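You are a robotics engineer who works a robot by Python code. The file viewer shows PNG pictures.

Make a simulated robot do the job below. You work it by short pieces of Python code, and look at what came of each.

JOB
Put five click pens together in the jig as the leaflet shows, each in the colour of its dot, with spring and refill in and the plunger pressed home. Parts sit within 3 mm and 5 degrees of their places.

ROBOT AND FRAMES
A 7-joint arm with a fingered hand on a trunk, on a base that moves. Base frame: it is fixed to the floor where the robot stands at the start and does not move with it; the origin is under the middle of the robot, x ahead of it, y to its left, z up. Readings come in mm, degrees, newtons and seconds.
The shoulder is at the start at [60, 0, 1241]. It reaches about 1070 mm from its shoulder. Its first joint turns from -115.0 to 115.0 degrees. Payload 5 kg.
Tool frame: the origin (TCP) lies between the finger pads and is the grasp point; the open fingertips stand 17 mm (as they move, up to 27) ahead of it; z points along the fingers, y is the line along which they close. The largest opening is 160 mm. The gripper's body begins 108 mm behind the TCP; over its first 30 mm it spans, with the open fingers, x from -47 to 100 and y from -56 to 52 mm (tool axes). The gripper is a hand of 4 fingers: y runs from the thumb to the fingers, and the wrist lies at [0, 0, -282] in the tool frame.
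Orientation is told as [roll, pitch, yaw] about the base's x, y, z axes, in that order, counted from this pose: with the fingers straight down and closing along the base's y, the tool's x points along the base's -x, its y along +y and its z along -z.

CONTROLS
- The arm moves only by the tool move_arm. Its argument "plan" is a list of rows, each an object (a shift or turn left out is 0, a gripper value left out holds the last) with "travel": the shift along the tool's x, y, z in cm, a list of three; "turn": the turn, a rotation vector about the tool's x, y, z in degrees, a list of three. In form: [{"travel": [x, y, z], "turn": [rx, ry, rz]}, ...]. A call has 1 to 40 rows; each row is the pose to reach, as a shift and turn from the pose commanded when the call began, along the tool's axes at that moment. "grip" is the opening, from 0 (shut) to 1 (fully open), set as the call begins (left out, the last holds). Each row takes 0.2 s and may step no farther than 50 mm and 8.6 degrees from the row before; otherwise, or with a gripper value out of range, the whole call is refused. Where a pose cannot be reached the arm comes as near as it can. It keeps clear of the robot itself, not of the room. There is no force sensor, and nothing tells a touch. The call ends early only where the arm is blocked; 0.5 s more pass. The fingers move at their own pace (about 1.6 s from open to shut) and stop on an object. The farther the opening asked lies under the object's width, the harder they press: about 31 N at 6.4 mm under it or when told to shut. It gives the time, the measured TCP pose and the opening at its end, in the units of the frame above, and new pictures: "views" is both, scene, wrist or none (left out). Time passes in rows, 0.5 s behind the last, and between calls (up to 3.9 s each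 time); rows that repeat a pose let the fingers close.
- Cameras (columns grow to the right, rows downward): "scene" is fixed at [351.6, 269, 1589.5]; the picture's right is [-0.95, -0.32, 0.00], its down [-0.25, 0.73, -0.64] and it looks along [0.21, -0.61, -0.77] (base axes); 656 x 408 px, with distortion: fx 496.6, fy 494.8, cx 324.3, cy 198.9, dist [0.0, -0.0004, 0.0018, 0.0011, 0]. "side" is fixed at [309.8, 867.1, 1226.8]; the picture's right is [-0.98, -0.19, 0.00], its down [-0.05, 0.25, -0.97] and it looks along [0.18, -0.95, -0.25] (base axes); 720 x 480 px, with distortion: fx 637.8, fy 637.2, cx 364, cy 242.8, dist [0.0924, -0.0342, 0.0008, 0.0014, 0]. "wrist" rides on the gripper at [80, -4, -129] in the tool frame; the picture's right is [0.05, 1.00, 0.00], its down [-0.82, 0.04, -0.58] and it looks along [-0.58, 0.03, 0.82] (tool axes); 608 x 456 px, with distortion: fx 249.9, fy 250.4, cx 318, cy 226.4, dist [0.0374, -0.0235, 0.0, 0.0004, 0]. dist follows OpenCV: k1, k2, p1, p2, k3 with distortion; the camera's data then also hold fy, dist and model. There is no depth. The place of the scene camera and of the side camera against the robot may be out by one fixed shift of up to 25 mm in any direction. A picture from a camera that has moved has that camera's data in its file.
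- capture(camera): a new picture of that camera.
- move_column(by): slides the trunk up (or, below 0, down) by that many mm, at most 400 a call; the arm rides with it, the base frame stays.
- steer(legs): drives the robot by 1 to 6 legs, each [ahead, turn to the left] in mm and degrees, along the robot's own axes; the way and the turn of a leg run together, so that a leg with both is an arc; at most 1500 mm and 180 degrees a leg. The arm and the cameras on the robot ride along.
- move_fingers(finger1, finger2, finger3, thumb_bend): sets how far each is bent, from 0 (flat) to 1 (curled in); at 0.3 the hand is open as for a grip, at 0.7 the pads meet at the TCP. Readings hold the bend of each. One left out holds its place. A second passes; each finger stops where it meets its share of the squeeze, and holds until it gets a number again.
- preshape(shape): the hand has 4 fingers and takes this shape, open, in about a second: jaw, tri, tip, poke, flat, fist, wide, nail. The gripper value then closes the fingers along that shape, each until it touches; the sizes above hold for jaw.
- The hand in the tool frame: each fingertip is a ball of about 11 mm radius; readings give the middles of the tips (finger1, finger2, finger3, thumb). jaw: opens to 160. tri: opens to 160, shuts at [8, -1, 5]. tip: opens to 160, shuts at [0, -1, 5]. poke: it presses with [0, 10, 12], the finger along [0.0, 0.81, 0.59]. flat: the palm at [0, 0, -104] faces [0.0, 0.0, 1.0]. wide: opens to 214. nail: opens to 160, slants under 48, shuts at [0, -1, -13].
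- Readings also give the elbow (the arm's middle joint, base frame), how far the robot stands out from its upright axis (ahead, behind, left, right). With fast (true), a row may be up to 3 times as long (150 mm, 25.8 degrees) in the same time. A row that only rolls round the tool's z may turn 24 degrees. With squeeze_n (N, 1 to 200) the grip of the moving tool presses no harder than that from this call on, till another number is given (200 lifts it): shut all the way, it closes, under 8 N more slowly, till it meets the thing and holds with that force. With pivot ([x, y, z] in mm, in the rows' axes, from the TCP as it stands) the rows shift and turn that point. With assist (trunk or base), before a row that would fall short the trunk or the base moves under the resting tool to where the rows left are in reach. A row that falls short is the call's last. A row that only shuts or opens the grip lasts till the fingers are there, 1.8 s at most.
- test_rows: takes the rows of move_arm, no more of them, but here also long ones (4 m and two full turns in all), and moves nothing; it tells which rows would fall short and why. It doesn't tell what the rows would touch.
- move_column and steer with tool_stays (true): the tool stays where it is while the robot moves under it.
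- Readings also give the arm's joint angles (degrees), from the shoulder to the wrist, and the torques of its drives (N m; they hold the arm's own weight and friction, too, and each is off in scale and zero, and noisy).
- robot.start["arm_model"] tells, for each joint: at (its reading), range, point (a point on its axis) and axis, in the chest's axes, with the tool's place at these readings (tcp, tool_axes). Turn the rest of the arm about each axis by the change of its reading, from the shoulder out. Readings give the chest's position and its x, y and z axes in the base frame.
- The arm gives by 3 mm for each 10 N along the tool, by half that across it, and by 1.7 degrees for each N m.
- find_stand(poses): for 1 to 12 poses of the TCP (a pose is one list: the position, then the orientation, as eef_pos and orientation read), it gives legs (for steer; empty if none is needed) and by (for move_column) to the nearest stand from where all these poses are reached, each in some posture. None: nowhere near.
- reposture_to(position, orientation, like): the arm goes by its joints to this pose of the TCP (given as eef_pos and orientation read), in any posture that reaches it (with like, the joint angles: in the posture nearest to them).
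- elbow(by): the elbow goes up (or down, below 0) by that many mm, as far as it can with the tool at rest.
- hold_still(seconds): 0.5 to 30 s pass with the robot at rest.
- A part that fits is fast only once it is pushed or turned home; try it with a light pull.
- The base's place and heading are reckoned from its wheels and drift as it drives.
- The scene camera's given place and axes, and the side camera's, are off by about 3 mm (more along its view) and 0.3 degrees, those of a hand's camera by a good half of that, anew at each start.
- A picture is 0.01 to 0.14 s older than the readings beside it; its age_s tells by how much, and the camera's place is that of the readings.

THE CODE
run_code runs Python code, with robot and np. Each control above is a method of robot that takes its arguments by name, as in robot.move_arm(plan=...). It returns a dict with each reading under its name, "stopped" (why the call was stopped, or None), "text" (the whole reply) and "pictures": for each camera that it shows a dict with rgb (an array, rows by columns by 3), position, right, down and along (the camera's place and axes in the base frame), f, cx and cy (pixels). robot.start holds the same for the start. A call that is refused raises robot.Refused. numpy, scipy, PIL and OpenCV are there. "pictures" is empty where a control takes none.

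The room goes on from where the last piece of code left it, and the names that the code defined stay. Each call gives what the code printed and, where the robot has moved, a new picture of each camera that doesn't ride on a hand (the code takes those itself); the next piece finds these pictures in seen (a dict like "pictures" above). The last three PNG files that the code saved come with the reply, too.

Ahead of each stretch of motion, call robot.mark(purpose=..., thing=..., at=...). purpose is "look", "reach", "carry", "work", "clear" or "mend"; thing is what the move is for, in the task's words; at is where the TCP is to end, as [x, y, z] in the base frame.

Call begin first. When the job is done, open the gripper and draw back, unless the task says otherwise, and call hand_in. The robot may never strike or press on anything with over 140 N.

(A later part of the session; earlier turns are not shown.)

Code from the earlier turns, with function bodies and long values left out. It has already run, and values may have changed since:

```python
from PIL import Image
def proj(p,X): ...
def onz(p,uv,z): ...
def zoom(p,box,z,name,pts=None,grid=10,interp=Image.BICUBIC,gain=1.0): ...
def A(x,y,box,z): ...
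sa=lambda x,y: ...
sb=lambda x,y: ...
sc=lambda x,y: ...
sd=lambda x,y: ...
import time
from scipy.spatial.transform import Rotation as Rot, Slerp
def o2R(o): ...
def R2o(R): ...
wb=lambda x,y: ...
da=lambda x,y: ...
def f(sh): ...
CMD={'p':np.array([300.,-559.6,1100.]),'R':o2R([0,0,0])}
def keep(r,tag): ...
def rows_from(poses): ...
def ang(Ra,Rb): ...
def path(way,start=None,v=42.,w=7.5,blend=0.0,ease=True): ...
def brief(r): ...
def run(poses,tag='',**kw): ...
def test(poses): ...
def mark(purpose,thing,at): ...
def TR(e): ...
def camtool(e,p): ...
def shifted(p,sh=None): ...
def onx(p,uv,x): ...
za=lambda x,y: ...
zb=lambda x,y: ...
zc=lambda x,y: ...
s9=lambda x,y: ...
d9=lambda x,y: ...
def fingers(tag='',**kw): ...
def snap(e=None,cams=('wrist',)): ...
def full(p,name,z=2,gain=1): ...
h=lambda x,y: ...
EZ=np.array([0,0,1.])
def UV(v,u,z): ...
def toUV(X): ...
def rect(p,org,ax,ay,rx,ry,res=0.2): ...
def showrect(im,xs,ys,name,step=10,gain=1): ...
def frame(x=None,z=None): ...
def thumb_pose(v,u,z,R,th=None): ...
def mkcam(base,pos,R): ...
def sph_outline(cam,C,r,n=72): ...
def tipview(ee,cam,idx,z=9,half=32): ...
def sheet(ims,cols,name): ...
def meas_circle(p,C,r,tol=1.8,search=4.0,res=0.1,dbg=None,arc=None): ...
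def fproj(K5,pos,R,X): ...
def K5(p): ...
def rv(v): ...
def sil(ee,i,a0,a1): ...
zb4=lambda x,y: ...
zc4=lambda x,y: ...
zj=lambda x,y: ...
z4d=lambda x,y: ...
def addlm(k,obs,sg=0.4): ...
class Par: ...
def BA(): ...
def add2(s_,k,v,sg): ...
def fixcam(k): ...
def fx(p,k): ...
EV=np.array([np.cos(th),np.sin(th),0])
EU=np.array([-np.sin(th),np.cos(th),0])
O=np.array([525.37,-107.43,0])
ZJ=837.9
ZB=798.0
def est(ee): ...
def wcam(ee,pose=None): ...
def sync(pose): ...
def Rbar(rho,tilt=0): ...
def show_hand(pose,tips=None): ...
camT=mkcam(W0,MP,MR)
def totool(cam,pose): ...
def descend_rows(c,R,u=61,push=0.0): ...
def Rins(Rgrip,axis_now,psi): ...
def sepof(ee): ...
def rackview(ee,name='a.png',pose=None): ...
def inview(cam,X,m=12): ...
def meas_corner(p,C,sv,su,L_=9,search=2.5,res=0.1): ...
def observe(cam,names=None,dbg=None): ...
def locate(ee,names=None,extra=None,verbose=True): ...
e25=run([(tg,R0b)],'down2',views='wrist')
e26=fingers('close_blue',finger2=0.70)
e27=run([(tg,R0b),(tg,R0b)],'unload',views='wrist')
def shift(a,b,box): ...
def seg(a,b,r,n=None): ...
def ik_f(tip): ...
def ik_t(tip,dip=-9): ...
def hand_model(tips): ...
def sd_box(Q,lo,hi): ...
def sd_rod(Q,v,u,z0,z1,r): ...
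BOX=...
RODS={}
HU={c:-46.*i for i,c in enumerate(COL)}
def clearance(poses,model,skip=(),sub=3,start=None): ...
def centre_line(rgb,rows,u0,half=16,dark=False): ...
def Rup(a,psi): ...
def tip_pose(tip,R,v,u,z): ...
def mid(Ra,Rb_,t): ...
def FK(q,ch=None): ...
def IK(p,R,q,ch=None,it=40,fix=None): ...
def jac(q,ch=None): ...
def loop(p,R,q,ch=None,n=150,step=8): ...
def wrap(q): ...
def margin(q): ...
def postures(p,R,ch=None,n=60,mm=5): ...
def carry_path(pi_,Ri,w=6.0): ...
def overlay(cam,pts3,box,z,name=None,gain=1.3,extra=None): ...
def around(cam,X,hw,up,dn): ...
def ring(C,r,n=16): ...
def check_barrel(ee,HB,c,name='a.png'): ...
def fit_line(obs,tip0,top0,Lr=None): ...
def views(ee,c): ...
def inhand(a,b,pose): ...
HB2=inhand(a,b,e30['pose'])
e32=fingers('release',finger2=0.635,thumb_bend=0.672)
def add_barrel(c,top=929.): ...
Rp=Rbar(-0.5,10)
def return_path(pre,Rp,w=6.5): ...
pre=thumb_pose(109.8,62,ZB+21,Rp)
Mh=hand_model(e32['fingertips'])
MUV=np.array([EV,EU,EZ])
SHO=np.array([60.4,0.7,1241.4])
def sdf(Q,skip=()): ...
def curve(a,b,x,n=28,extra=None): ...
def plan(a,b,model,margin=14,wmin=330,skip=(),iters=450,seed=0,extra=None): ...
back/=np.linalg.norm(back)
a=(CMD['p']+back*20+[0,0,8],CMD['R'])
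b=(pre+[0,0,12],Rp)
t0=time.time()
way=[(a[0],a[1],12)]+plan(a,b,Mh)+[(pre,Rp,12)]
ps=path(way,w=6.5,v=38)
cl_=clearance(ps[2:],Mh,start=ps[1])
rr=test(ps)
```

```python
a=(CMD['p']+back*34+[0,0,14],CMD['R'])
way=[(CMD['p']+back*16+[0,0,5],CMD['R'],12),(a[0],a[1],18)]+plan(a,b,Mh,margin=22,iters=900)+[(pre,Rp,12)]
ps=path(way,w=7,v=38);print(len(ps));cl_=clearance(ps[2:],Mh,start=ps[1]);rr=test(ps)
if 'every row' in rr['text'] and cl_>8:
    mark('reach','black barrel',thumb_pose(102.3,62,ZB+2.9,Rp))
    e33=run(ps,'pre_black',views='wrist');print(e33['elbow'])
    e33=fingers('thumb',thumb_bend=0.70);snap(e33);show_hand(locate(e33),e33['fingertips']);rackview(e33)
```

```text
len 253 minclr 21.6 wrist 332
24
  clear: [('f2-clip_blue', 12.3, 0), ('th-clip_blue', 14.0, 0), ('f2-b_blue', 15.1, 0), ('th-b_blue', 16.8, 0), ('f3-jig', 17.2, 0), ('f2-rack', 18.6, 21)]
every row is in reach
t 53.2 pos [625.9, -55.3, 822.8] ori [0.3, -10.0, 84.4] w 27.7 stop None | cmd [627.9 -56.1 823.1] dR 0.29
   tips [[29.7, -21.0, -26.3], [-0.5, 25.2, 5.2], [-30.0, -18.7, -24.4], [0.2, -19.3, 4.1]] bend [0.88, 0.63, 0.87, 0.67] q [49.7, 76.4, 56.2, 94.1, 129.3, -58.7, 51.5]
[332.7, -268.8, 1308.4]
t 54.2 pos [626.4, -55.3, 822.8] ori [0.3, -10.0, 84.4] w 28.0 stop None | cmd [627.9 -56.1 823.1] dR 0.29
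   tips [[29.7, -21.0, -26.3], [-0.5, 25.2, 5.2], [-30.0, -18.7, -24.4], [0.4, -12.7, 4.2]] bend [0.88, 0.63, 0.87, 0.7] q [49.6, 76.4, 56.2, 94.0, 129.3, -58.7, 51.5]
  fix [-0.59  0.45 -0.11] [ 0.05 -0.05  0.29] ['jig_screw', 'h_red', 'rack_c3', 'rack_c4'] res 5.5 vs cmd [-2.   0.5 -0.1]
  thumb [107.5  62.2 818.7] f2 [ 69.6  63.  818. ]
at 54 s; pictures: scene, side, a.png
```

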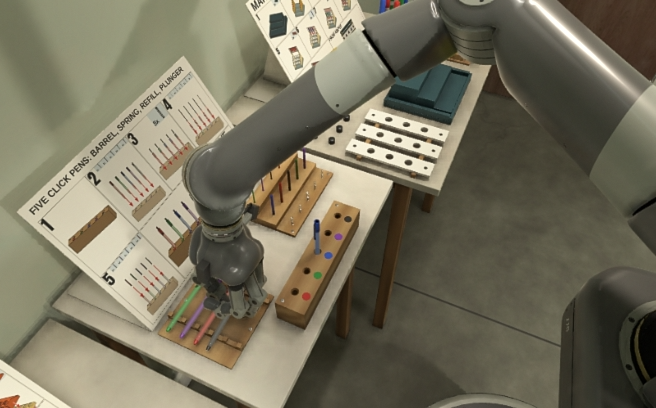

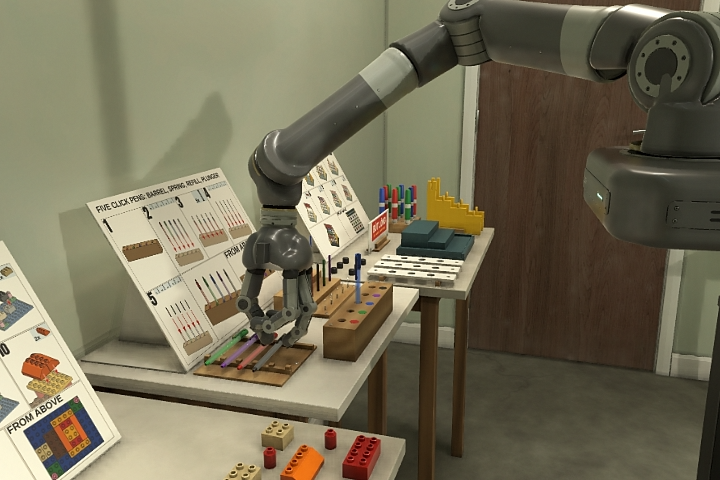

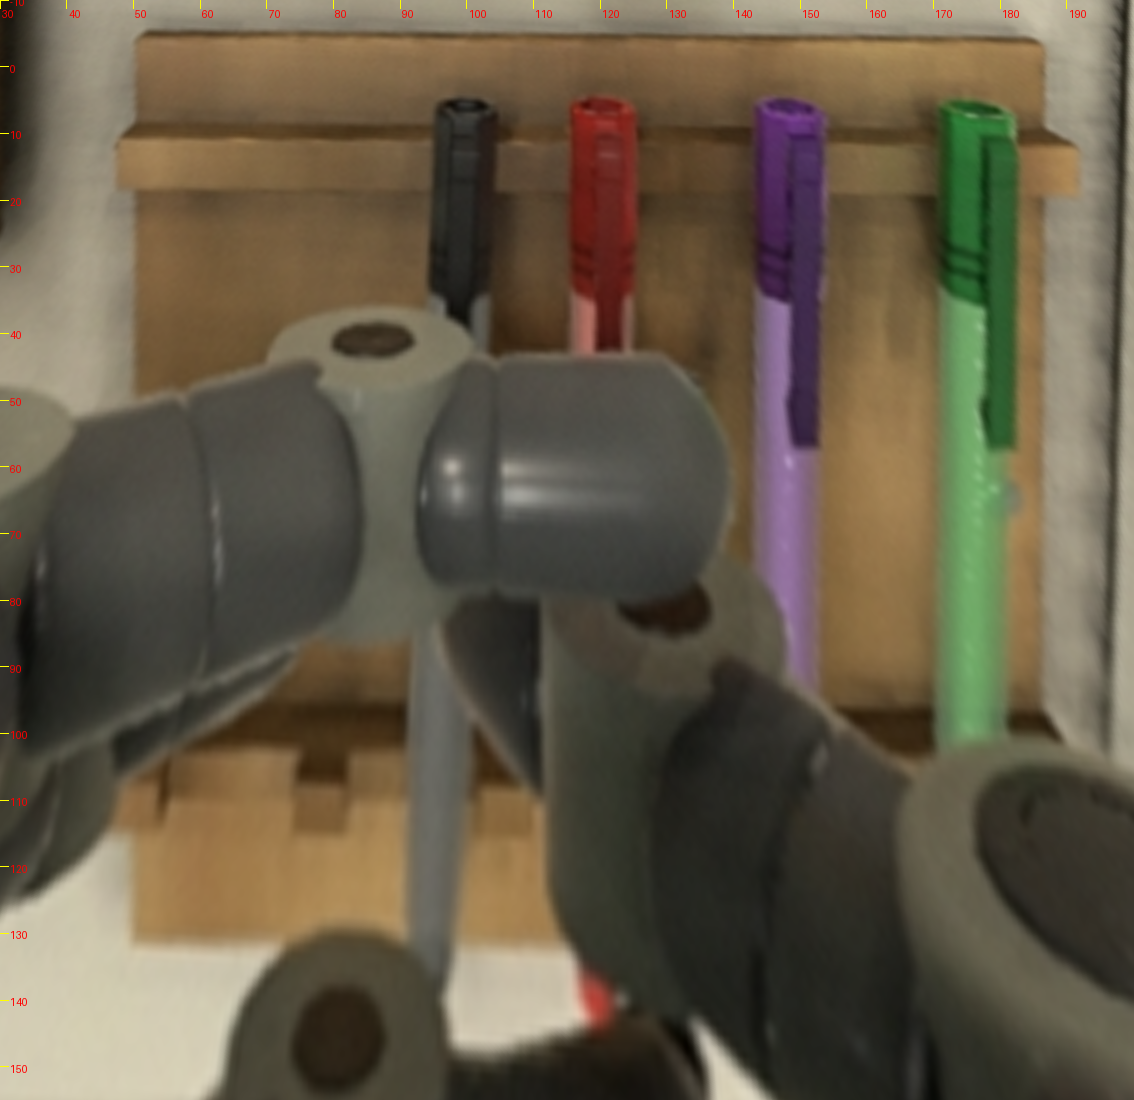

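```python
CORN={}
def sink_rows(vt,vn,R,u=62):
    vf=min(vn-18.9,vt+15.5) if vn else vt+17.6
    ve=min(vt+15.5,(vt+vn)/2+0.3) if vn else vt+19
    hs=[17,13,10,7.4,5.2,3.4,2.0];fr=[0,0.03,0.3,0.58,0.82,0.96,1]
    return [(thumb_pose(ve+(vf-ve)*f_,u,ZB+h_,R),R) for h_,f_ in zip(hs,fr)]
sync(e33['pose'])
ps=sink_rows(97.6,120.3,Rp)
e34=run(ps,'down_black',views='wrist');show_hand(locate(e34),e34['fingertips']);print(e34['joint torques'],e33['joint torques'])
rackview(e34);
```

```text
t 55.9 pos [620.1, -55.3, 804.9] ori [0.7, -10.1, 83.9] w 28.0 stop None | cmd [619.5 -55.3 804.1] dR 0.31
   tips [[29.7, -21.0, -26.3], [-0.5, 25.2, 5.2], [-30.0, -18.7, -24.4], [0.4, -12.7, 4.2]] bend [0.88, 0.63, 0.87, 0.7] q [49.3, 77.7, 54.9, 93.8, 128.0, -57.2, 51.5]
  fix [ 0.35  0.51 -0.15] [-0.   -0.   -0.01] ['h_red'] res 0.1 vs cmd [ 1.4 -0.2  1.1]
  thumb [102.5  61.4 800.8] f2 [ 64.6  62.6 800.4]
[0.27, -19.5, 8.29, -4.67, 0.4, 0.18, 0.03] [0.1, -20.12, 8.97, -4.79, 0.45, 0.18, 0.01]
at 56 s; pictures: scene, side, a.png
```

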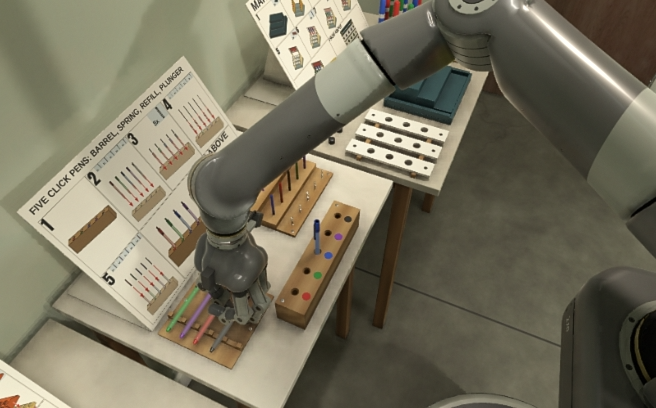

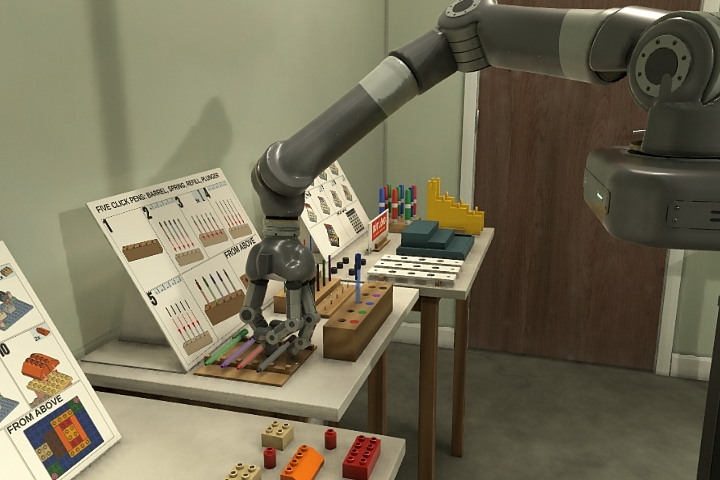

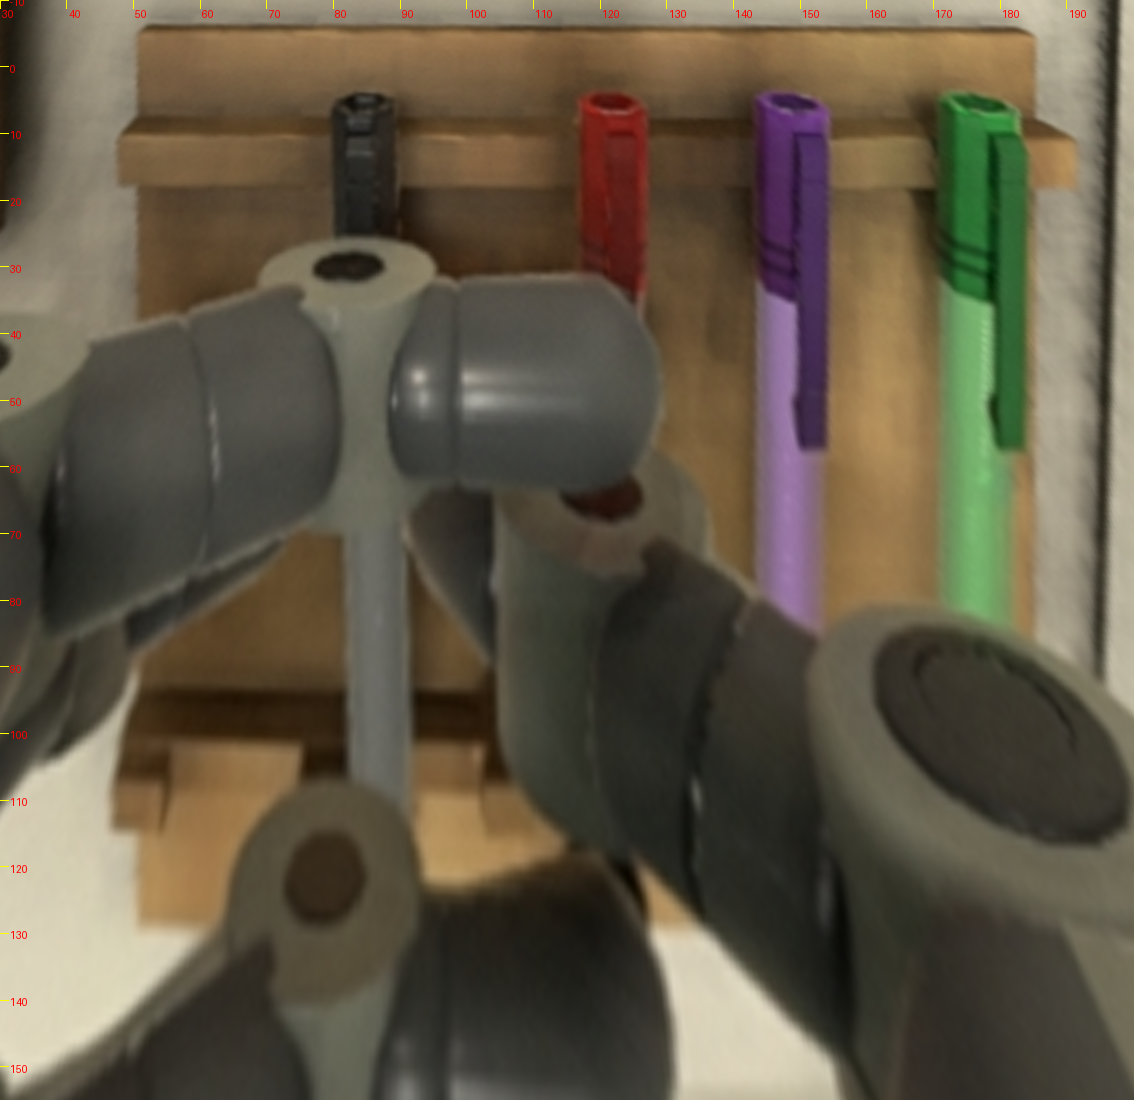

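```python
def close_and_lift(c):
    e_=fingers('close_'+c,finger2=0.70);snap(e_);show_hand(locate(e_),e_['fingertips']);print('  sep',sepof(e_))
    return e_
e35=close_and_lift('black')
Rg=CMD['R'].copy();pg=CMD['p'].copy()
mark('carry','black barrel',UV(0,HU['black'],ZJ+45))
e36=run([(pg+[0,0,z],Rg) for z in(0.6,1.0,1.2,4,10,18,25)],'lift_black',views='wrist');print(sepof(e36));snap(e36,('side','scene'))
ims=[]
for ee in(e35,e36):
    zoom(ee['pictures']['wrist'],(290,70,360,270),6,'t.png',gain=1.5);ims.append(Image.open('t.png').copy())
zoom(e36['pictures']['side'],(230,300,310,380),9,'t.png',gain=1.5);ims.append(Image.open('t.png').copy())
sheet(ims,3,'a.png')
```

```text
t 57.1 pos [620.8, -54.6, 804.7] ori [0.8, -10.1, 83.8] w 27.5 stop None | cmd [619.5 -55.3 804.1] dR 0.44
   tips [[29.7, -21.0, -26.3], [-0.6, 20.3, 6.1], [-30.0, -18.7, -24.4], [0.4, -12.7, 4.2]] bend [0.88, 0.65, 0.87, 0.69] q [49.3, 77.7, 54.9, 93.8, 128.1, -57.2, 51.5]
  fix [-1.16 -0.03 -1.09] [ 0.01 -0.02 -0.01] ['jig_screw', 'h_red'] res 1.0 vs cmd [0.4 0.2 0.6]
  thumb [101.5  61.8 800.3] f2 [ 68.4  63.2 799. ]
  sep 33.06977471952296
t 58.9 pos [621.0, -56.4, 827.5] ori [0.8, -10.2, 83.8] w 28.2 stop None | cmd [619.5 -55.3 829.1] dR 0.47
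   tips [[29.7, -21.0, -26.3], [-0.3, 19.1, 6.6], [-30.0, -18.7, -24.4], [0.4, -12.7, 4.2]] bend [0.88, 0.65, 0.87, 0.7] q [50.4, 75.5, 56.8, 95.1, 130.3, -59.3, 52.0]
31.898119066803922
at 59 s; pictures: scene, side, t.png
```

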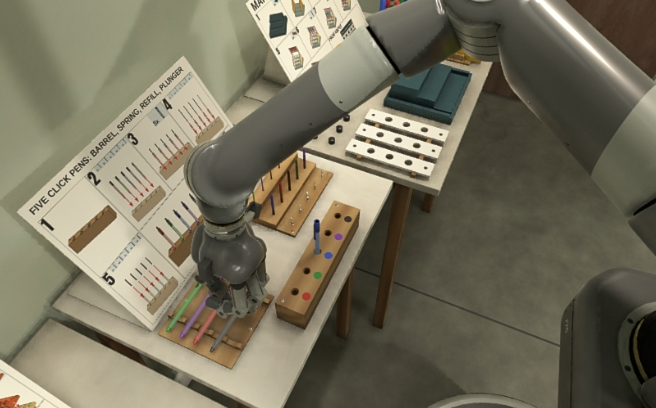

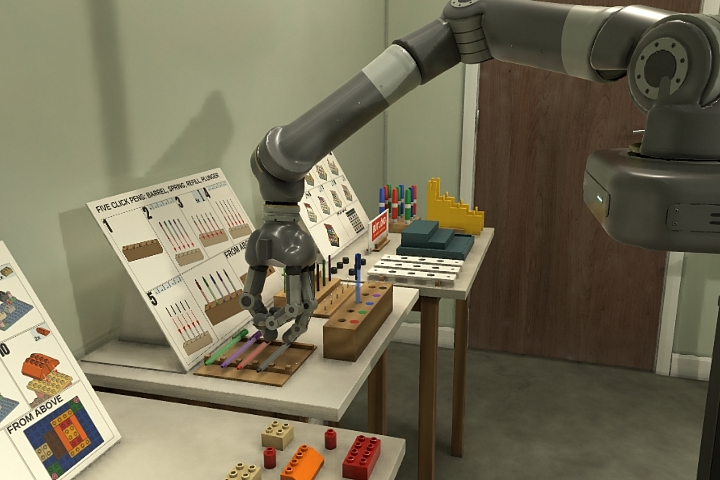

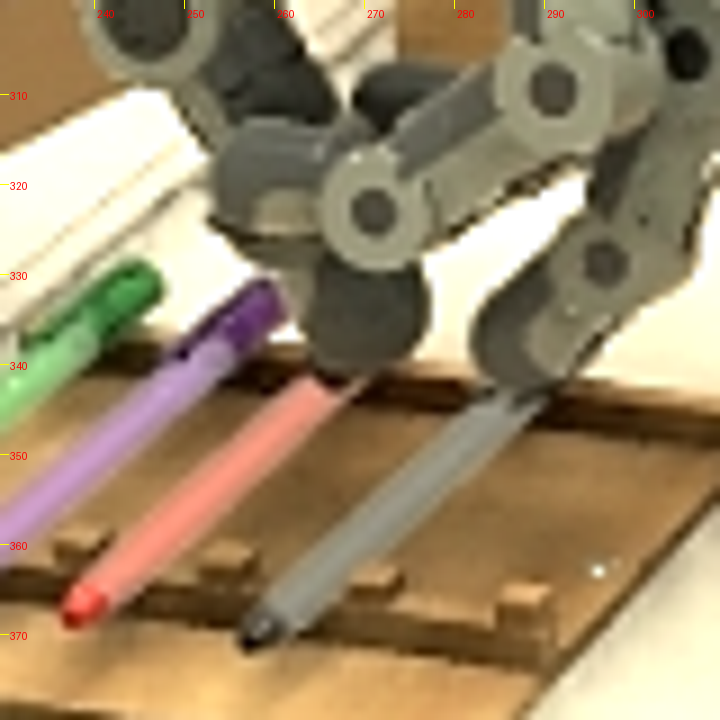

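```python
def zimg(p,box,z,gain=1.0,pts=None,grid=10):
    import io;bio='/tmp/_t.bmp';zoom(p,box,z,bio,gain=gain,pts=pts,grid=grid);return Image.open(bio).copy()
sheet([zimg(ee['pictures']['wrist'],(285,180,365,270),6,2,proj(camT,ee['fingertips'])) for ee in(e34,e35,e36,e25,e26,e27)],3,'p.png')
sheet([zimg(e34['pictures']['wrist'],(130,50,350,130),7,1.8)],1,'q.png')
rackview(e36,'r.png');
```

```text
at 59 s; pictures: p.png, q.png, r.png
```

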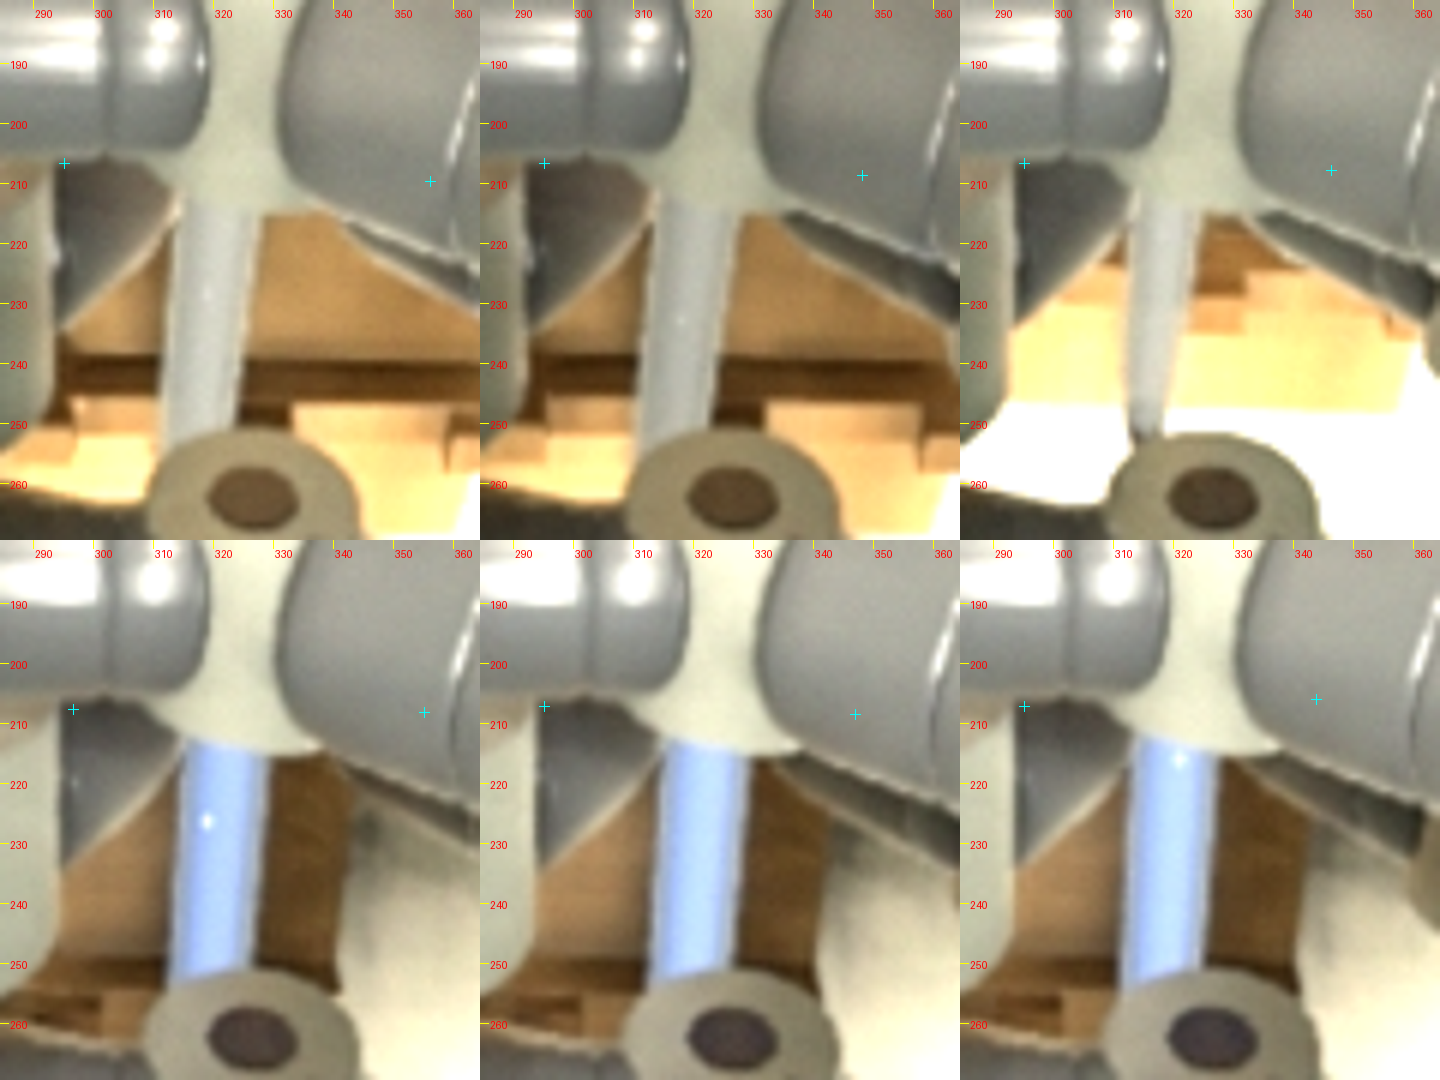

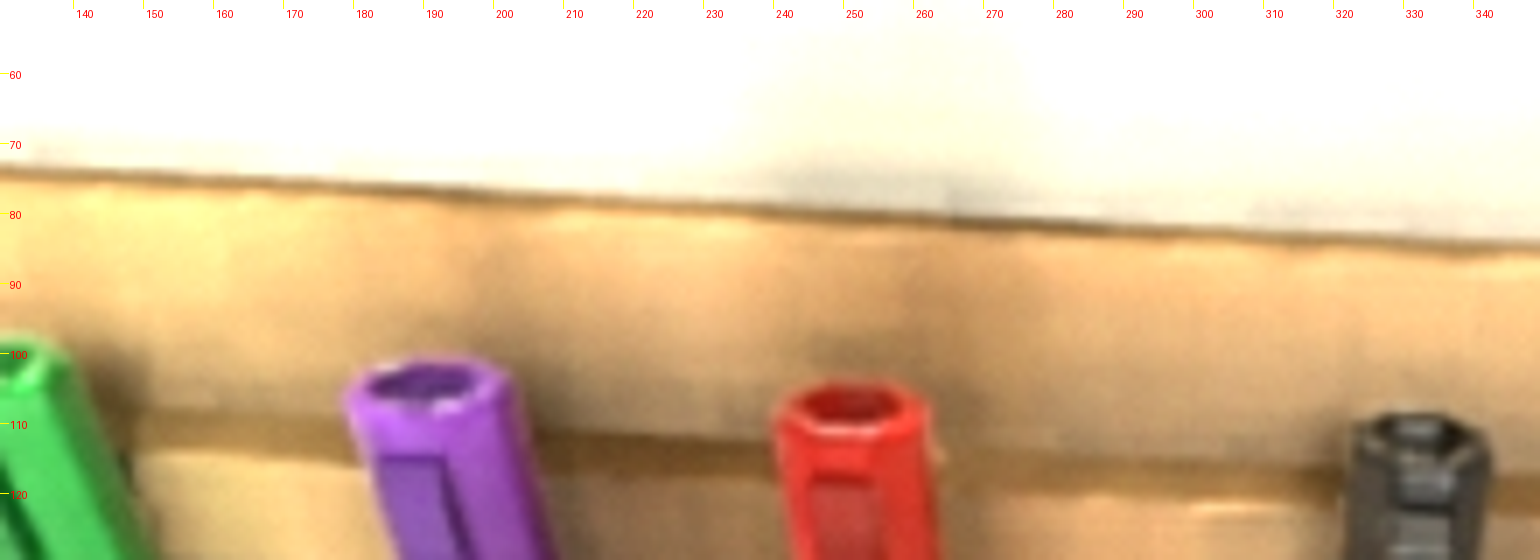

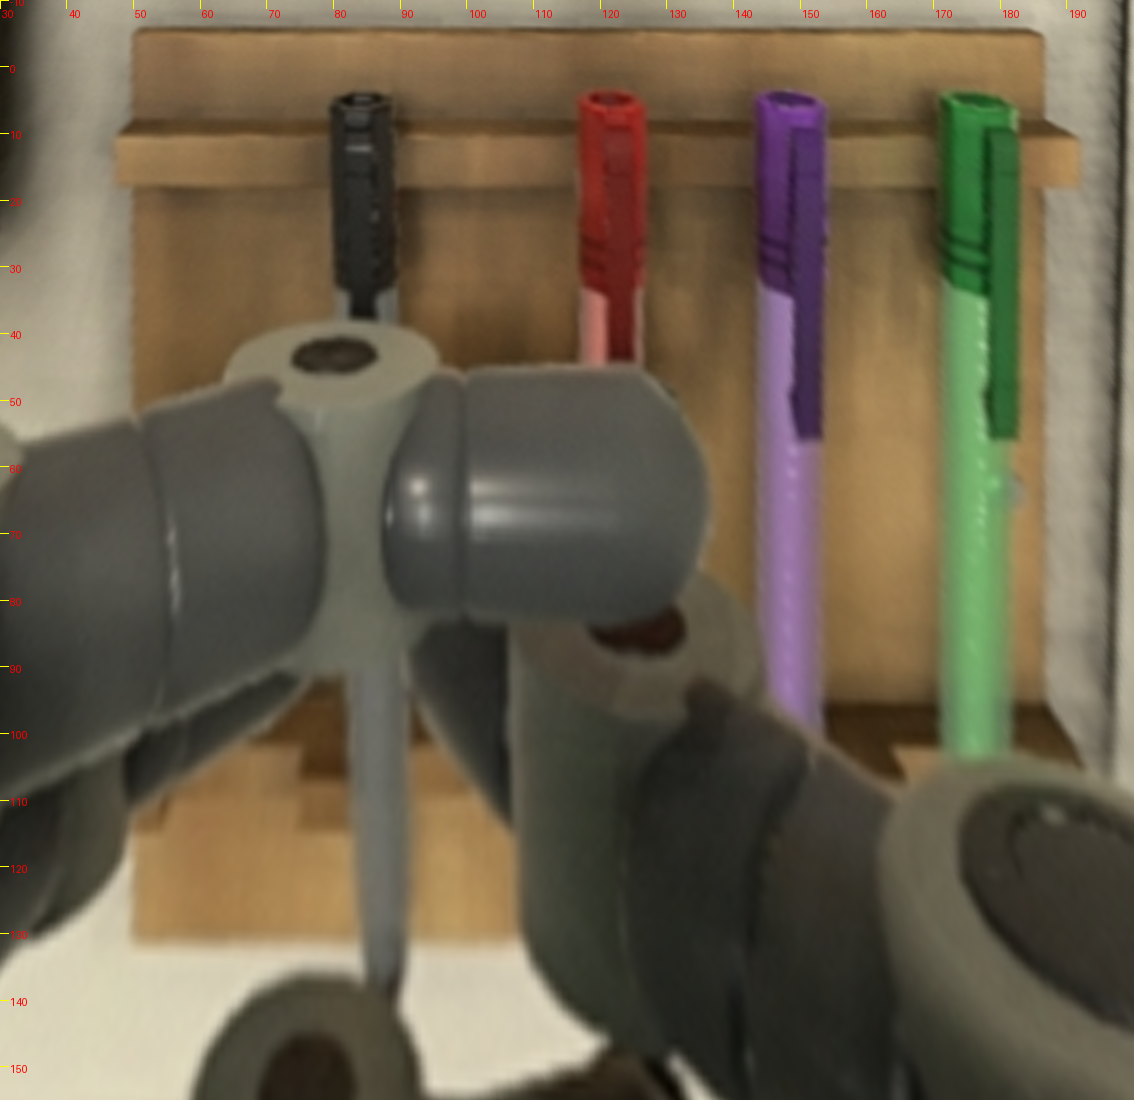

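```python
Rp=Rbar(-2.3,10)
mark('mend','black barrel',thumb_pose(102.5,62,ZB+2.9,Rp))
e37=fingers('open',finger2=0.64)
ps=[(thumb_pose(v,62,ZB+hh,Rp),Rp) for v,hh in((103.5,22),(104,14),(103.6,9),(102.8,5.5),(102.2,3.4),(101.8,2.2))]
e38=run(ps,'down_black',views='wrist',squeeze_n=8);show_hand(locate(e38),e38['fingertips']);print(e38['joint torques'])
e39=close_and_lift('black')
sheet([zimg(ee['pictures']['wrist'],(285,180,365,270),6,2,proj(camT,ee['fingertips'])) for ee in(e38,e39)],2,'p.png')
```

```text
t 59.8 pos [621.1, -56.4, 827.2] ori [0.8, -10.2, 83.8] w 28.2 stop None | cmd [619.5 -55.3 829.1] dR 0.47
   tips [[29.7, -21.0, -26.3], [0.2, 21.8, 7.2], [-30.0, -18.7, -24.4], [0.4, -12.7, 4.2]] bend [0.88, 0.64, 0.87, 0.7] q [50.3, 75.5, 56.8, 95.1, 130.3, -59.3, 51.9]
t 61.4 pos [622.4, -55.8, 805.2] ori [2.2, -10.0, 83.7] w 27.8 stop None | cmd [620.  -55.3 804.7] dR 0.21
   tips [[29.7, -21.0, -26.3], [-0.4, 22.2, 6.3], [-30.0, -18.7, -24.4], [0.0, -12.4, 4.0]] bend [0.88, 0.64, 0.87, 0.7] q [48.6, 78.0, 55.2, 92.1, 130.6, -59.8, 51.0]
  fix [0. 0. 0.] [0. 0. 0.] [] res 0 vs cmd [ 2.8 -0.   0.7]
  thumb [104.   61.9 800.9] f2 [ 69.4  62.8 800. ]
[-0.05, -19.94, 6.84, -4.72, 0.33, -0.22, 0.07]
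t 62.7 pos [622.2, -55.7, 807.1] ori [2.3, -9.9, 83.7] w 28.3 stop None | cmd [620.  -55.3 804.7] dR 0.18
   tips [[29.7, -21.0, -26.3], [-0.3, 17.4, 8.7], [-30.0, -18.7, -24.4], [-0.2, -13.2, 4.4]] bend [0.88, 0.66, 0.87, 0.7] q [48.7, 77.9, 55.2, 92.3, 130.7, -59.8, 51.1]
  fix [-0.27 -0.63  0.08] [ 0.   -0.    0.01] ['h_red'] res 0.1 vs cmd [ 1.7 -0.6  2. ]
  thumb [103.7  61.6 801.9] f2 [ 72.9  62.5 798.9]
  sep 30.90080905089703
at 63 s; pictures: scene, side, p.png
```

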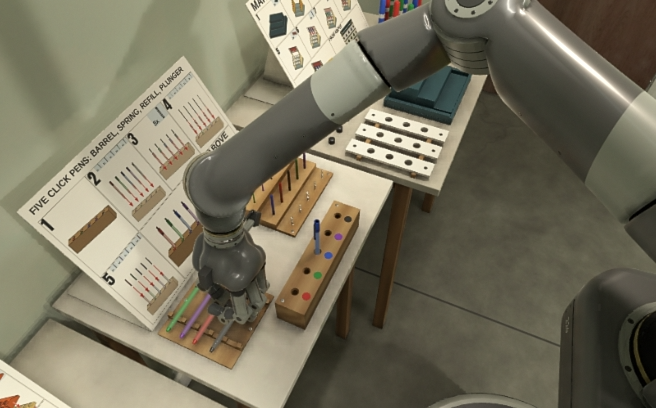

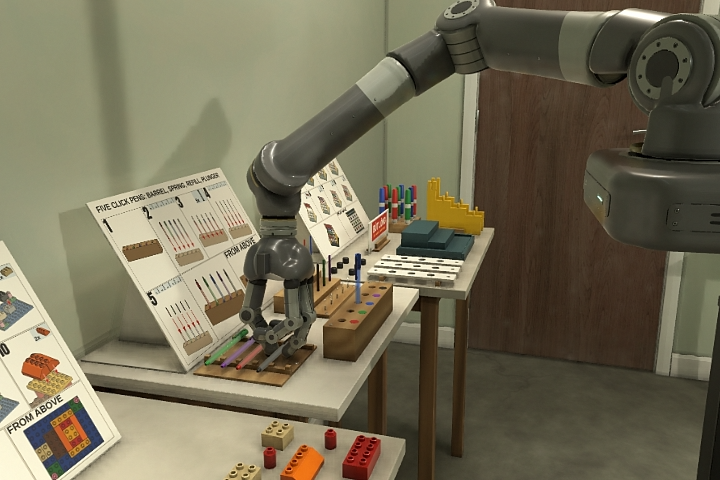

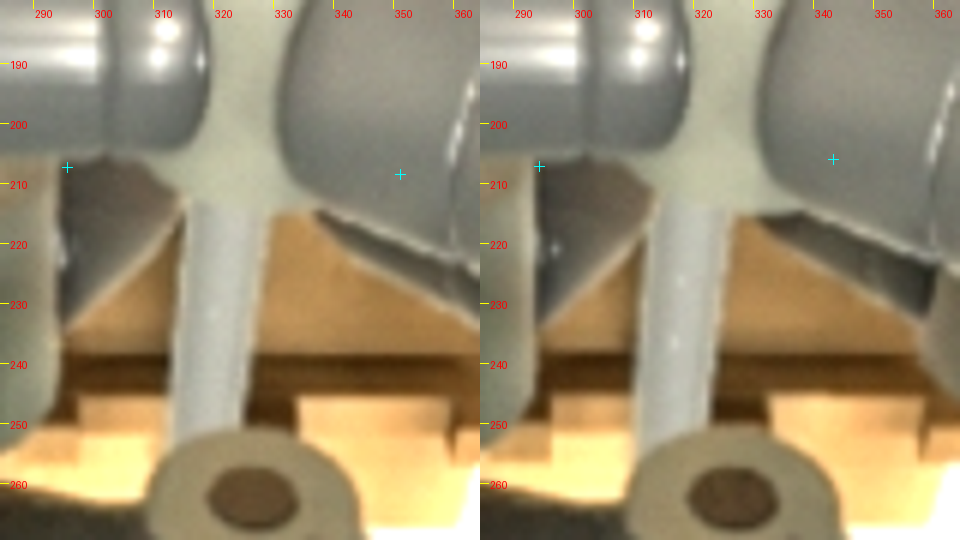

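```python
Rg=CMD['R'].copy();pg=CMD['p'].copy()
mark('carry','black barrel',UV(0,HU['black'],ZJ+45))
e40=run([(pg+[0,0,z],Rg) for z in(2,5,11,19,26)],'lift_black',views='wrist');print(sepof(e40));snap(e40,('side','scene'))
sheet([zimg(ee['pictures']['wrist'],(290,70,360,270),5,1.6) for ee in(e39,e40)]+[zimg(e40['pictures']['side'],(230,300,310,380),9,1.5)],3,'p.png')
```

```text
t 64.1 pos [620.5, -55.2, 829.3] ori [2.3, -9.9, 83.7] w 28.3 stop None | cmd [620.  -55.3 830.7] dR 0.18
   tips [[29.7, -21.0, -26.3], [-0.2, 14.9, 7.9], [-30.0, -18.7, -24.4], [0.4, -11.9, 3.7]] bend [0.88, 0.67, 0.87, 0.7] q [49.4, 75.3, 56.3, 93.7, 132.9, -61.0, 51.3]
27.13374283065276
at 64 s; pictures: scene, side
```

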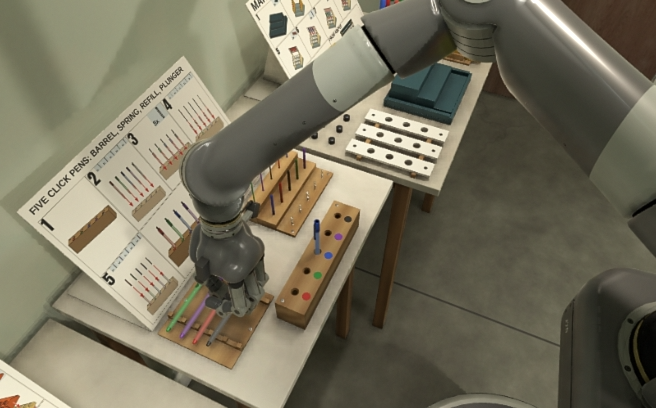

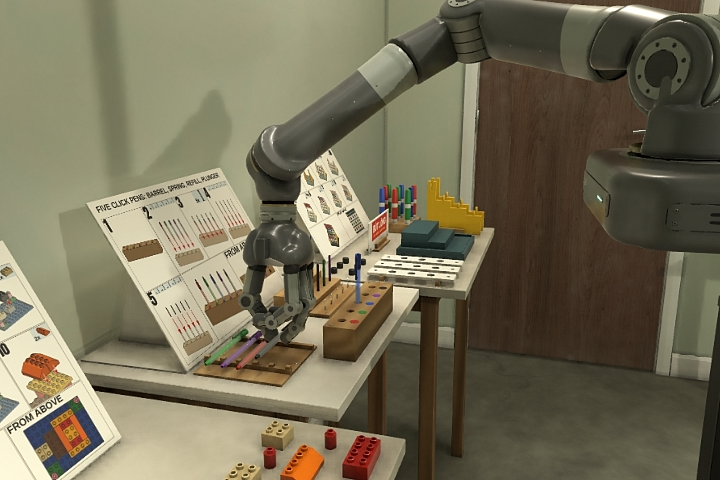

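View /workdir/runs/start0/p.png

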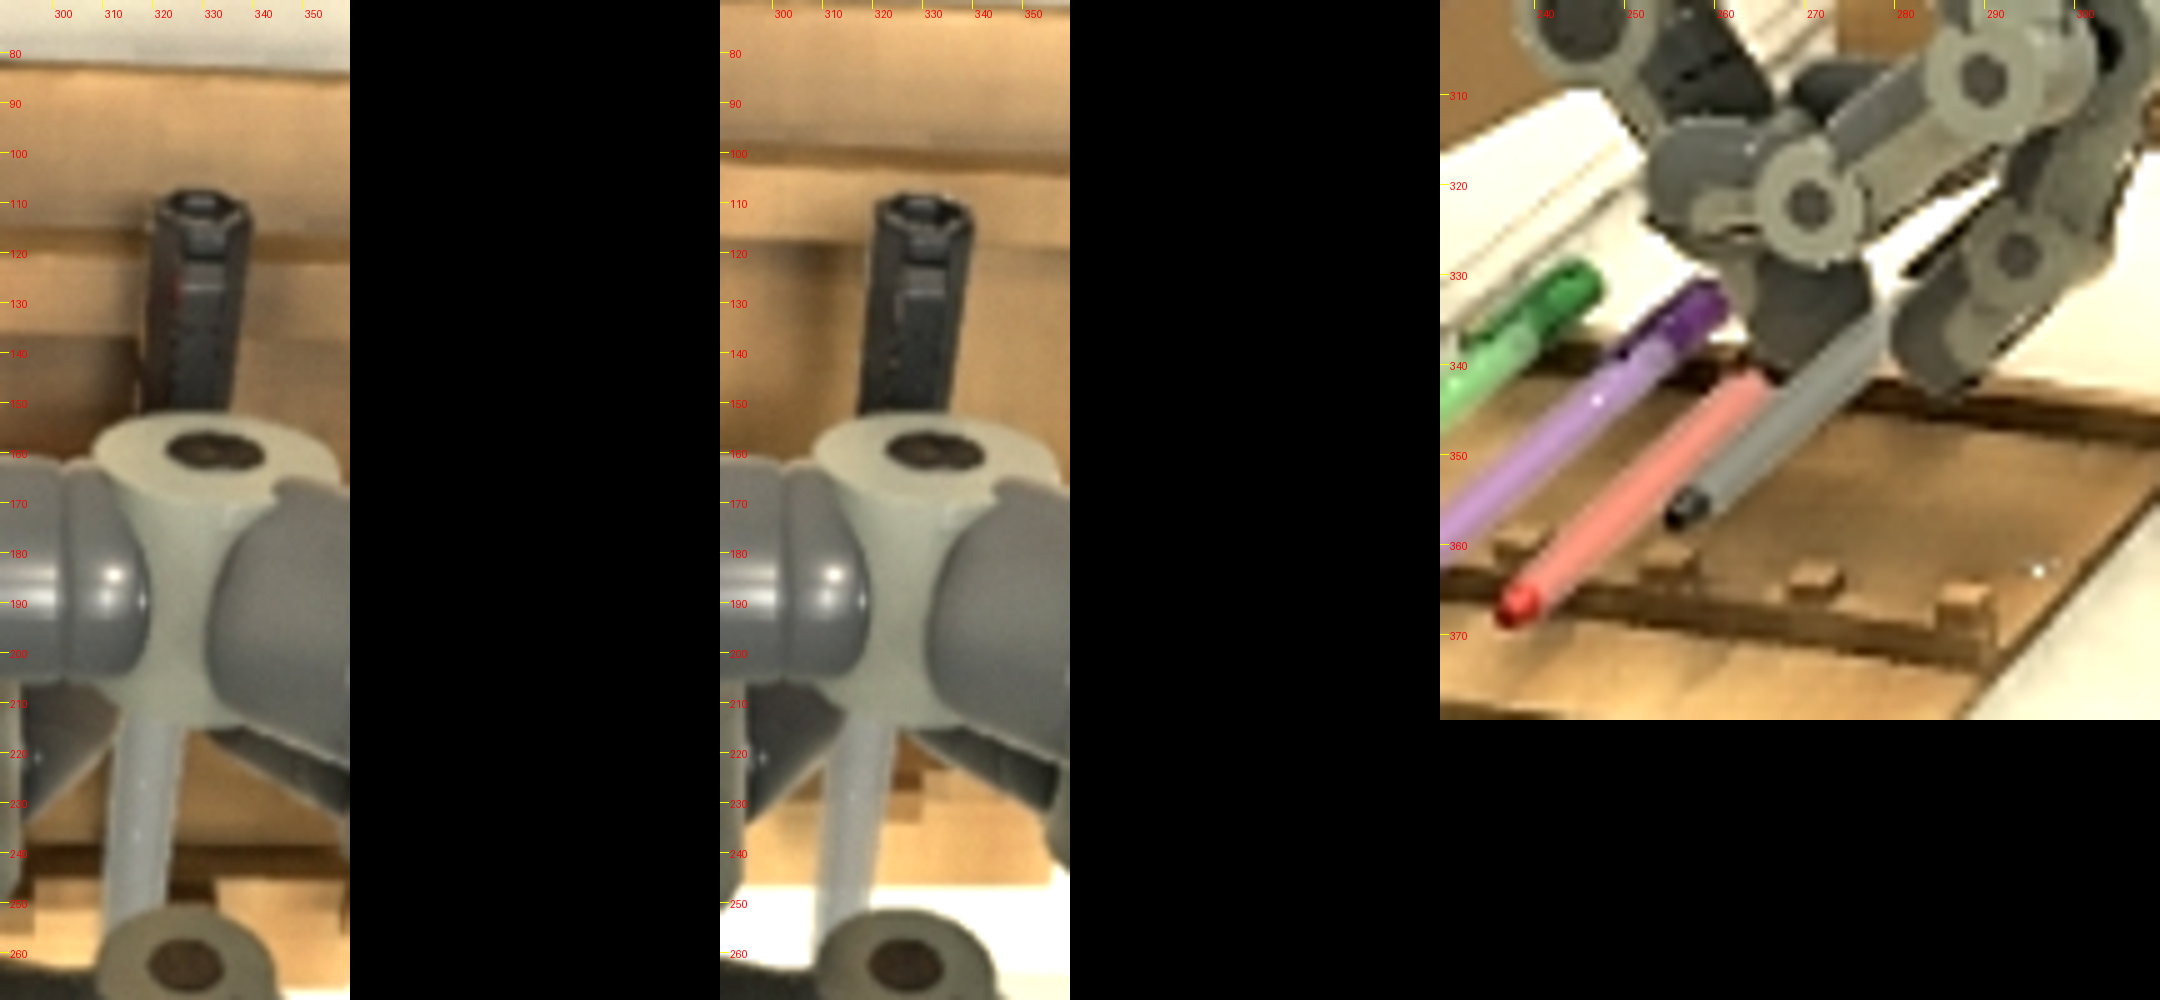

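```python
r=robot.hold_still(seconds=1.0);e41=keep(r,'creep');brief(r);snap(e41,('wrist','side','scene'))
print(shift(e40['pictures']['wrist']['rgb'],e41['pictures']['wrist']['rgb'],(316,104,344,140)),shift(e40['pictures']['side']['rgb'],e41['pictures']['side']['rgb'],(252,352,262,361)))
def rack_inhand(ee,top_uv,low_uv):
    t,R=ee['pose'];c=wcam(ee);a=onz(c,top_uv,ZB);b=onz(c,low_uv,ZB);d=(b-a)/np.linalg.norm(b-a);return inhand(a+136*d,a,ee['pose'])
pz=lambda x,y:A(x,y,(290,70),5)
HB=rack_inhand(e39,pz(203,206),pz(136,890));print({k:np.round(v,2) for k,v in HB.items()})
t,R=locate(e41);cd=fx(e41['pictures']['side'],'D');cs=fx(e41['pictures']['scene'],'S');cw=wcam(e41)
ax=np.array([t+R@(HB['tip']-k*HB['dir']) for k in(0,10,20,30,40,50,60,70,96,106,116,126,136)])
sheet([overlay(cd,ax,(245,315,300,370),11),overlay(cs,ax,(198,295,243,350),11),overlay(cw,ax,(290,90,360,270),4,gain=1.6)],3,'p.png')
```

```text
t 65.1 pos [620.6, -55.0, 829.0] ori [2.3, -10.1, 83.6] w 28.3 stop None | cmd [620.  -55.3 830.7] dR 0.28
   tips [[29.7, -21.0, -26.3], [-0.2, 14.9, 7.9], [-30.0, -18.7, -24.4], [0.4, -11.9, 3.7]] bend [0.88, 0.67, 0.87, 0.7] q [49.4, 75.4, 56.4, 93.7, 133.0, -61.1, 51.2]
(array([0.  , 0.03], dtype=float32), 0.998) (array([0.05, 0.06], dtype=float32), 0.99)
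{'tip': array([-77.72,   1.88,  22.52]), 'top': array([56.23,  4.03, -0.88]), 'dir': array([-0.98, -0.02,  0.17])}
  fix [-0.19 -0.52  0.22] [-0.    0.02  0.01] ['d_red', 'h_red'] res 0.4 vs cmd [ 0.5 -0.3 -0.7]
at 65 s; pictures: scene, side, p.png
```

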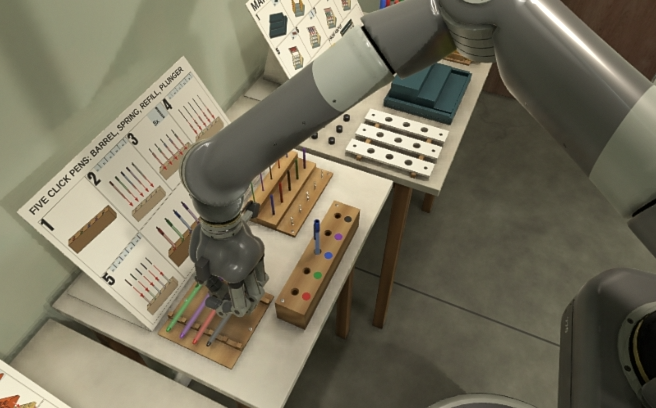

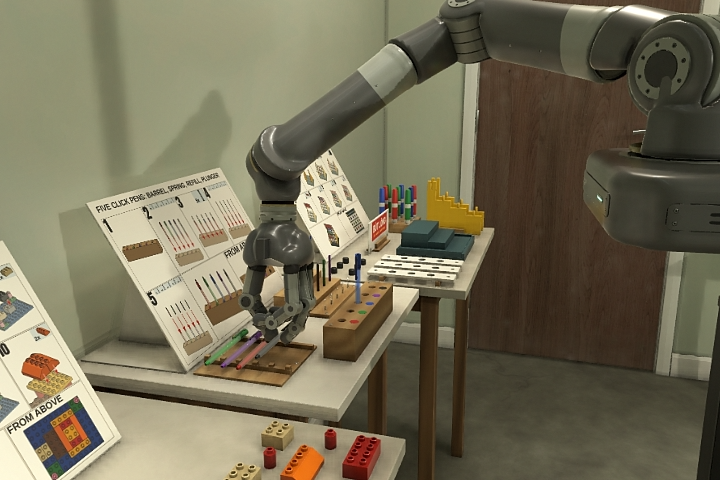

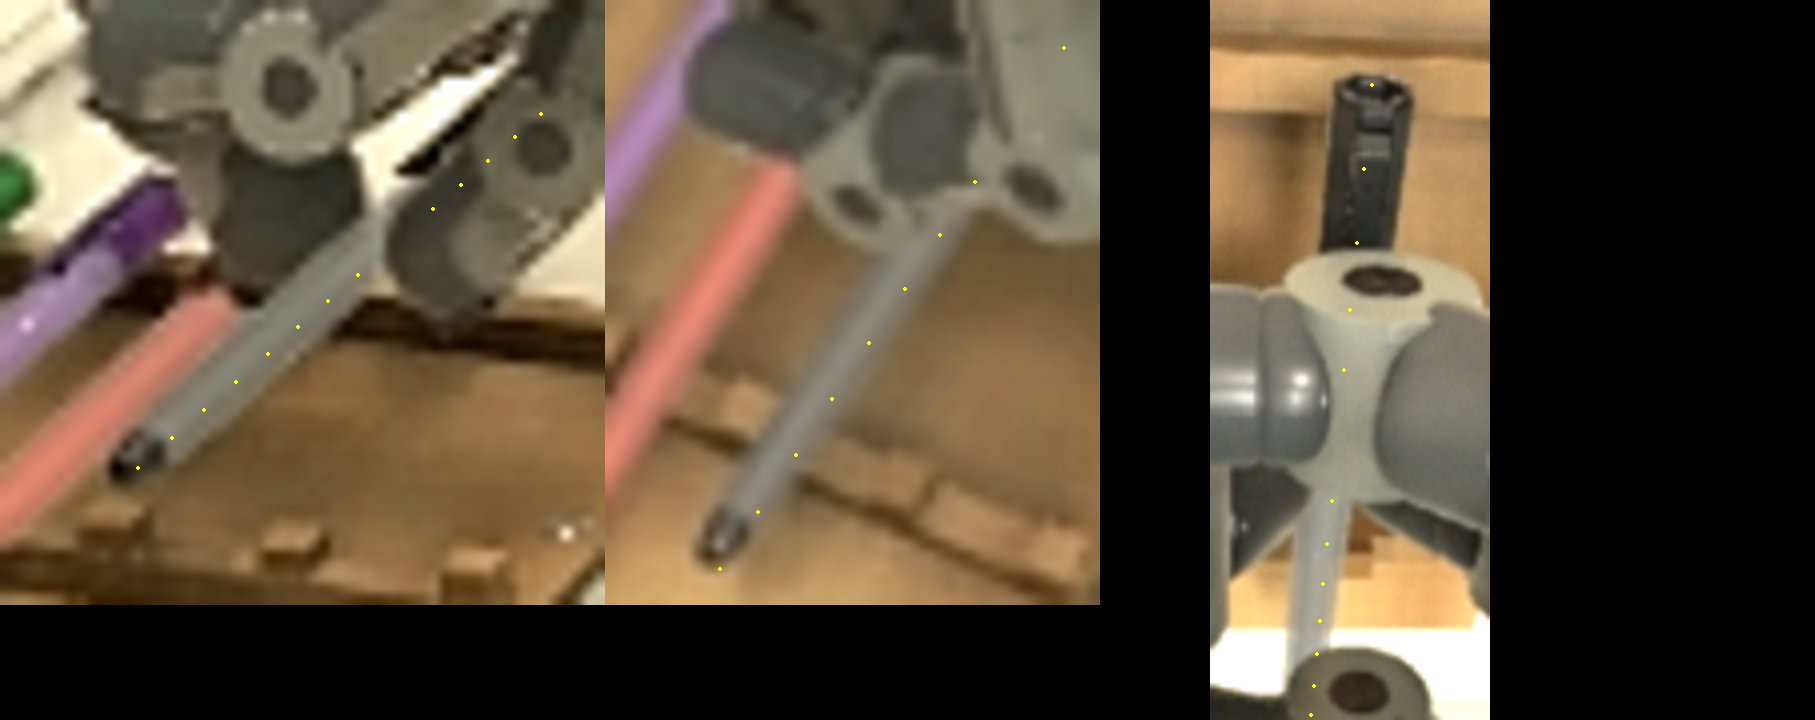

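```python
a,b=fit_line([(cd,A(122,470,(245,315),11),'tip'),(cs,A(712-605,556,(198,295),11),'tip'),(cs,A(868-605,332,(198,295),11),'line'),(cw,A(1374-1210,89,(290,90),4),'top'),(cw,A(1316-1210,570,(290,90),4),'line')],t+R@HB['tip'],t+R@HB['top'],136)
HB=inhand(a,b,e41['pose']);print({k:np.round(v,2) for k,v in HB.items()})
def carry_barrel(c,HB,ee,psi,hov=12,w=6.5,margin=20):
    Ri=Rup(HB['dir'],psi);pi_=tip_pose(HB['tip'],Ri,0,HU[c],ZJ+hov)
    M=hand_model(ee['fingertips']);M['barrel']=np.array(seg(HB['top'],HB['tip']-4*HB['dir'],4.8))
    way=plan((CMD['p'],CMD['R']),(pi_+[0,0,8],Ri),M,margin=margin,iters=1000)+[(pi_,Ri,10)]
    ps=path(way,w=w,v=36);print(len(ps));cl_=clearance(ps,M);rr=test(ps)
    return ps,cl_,'every row' in rr['text']
sync(e41['pose'])
ps,cl_,ok=carry_barrel('black',HB,e41,5)
for q in ps[::3]:print(np.round(toUV(q[0])))
if ok and cl_>8:
    e42=run(ps,'over_black',views='wrist');snap(e42,('side','scene'));print(sepof(e42),e42['elbow']);check_barrel(e42,HB,'black','p.png')
```

```text
res [ 0.8  0.4 -0.6  0.9  0.9  0.1 -0.2 -0.1 -0.5]
{'tip': array([-76.74,  -0.7 ,  23.64]), 'top': array([56.2 ,  4.15, -2.79]), 'dir': array([-0.98, -0.04,  0.19])}
  len 324 minclr 16.4 wrist 358
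22
  clear: [('barrel-jig', 11.1, 21), ('f2-clip_blue', 19.6, 6), ('f3-clip_blue', 19.6, 14), ('barrel-teeth', 20.2, 0), ('f3-b_blue', 21.0, 10), ('barrel-clip_blue', 21.7, 12)]
every row is in reach
[ 87.  48. 842.]
[ 77. -28. 908.]
[ 70. -79. 940.]
[  63. -113.  952.]
[  52. -139.  955.]
[  36. -159.  951.]
[  12. -175.  943.]
[  -8. -183.  930.]
t 69.9 pos [499.4, -288.4, 930.0] ori [9.6, 78.5, -170.8] w 28.3 stop None | cmd [ 498.7 -288.3  929.8] dR 0.22
   tips [[29.7, -21.0, -26.3], [-0.2, 14.9, 7.9], [-30.0, -18.7, -24.4], [0.4, -11.9, 3.7]] bend [0.88, 0.67, 0.87, 0.7] q [105.3, 79.1, 38.1, 127.4, -59.8, -50.5, 71.9]
27.13374283065276 [-19.9, -376.7, 1282.9]
  fix [-0.34 -1.04 -0.76] [-0.01  0.01 -0.06] ['d_red', 'd_black', 'h_red'] res 1.0 vs cmd [ 0.3 -0.6  0.6]
  tip [ 0.  -0.4 12.6] top [  0.4  -0.8 150.6]
at 70 s; pictures: scene, side, p.png
```

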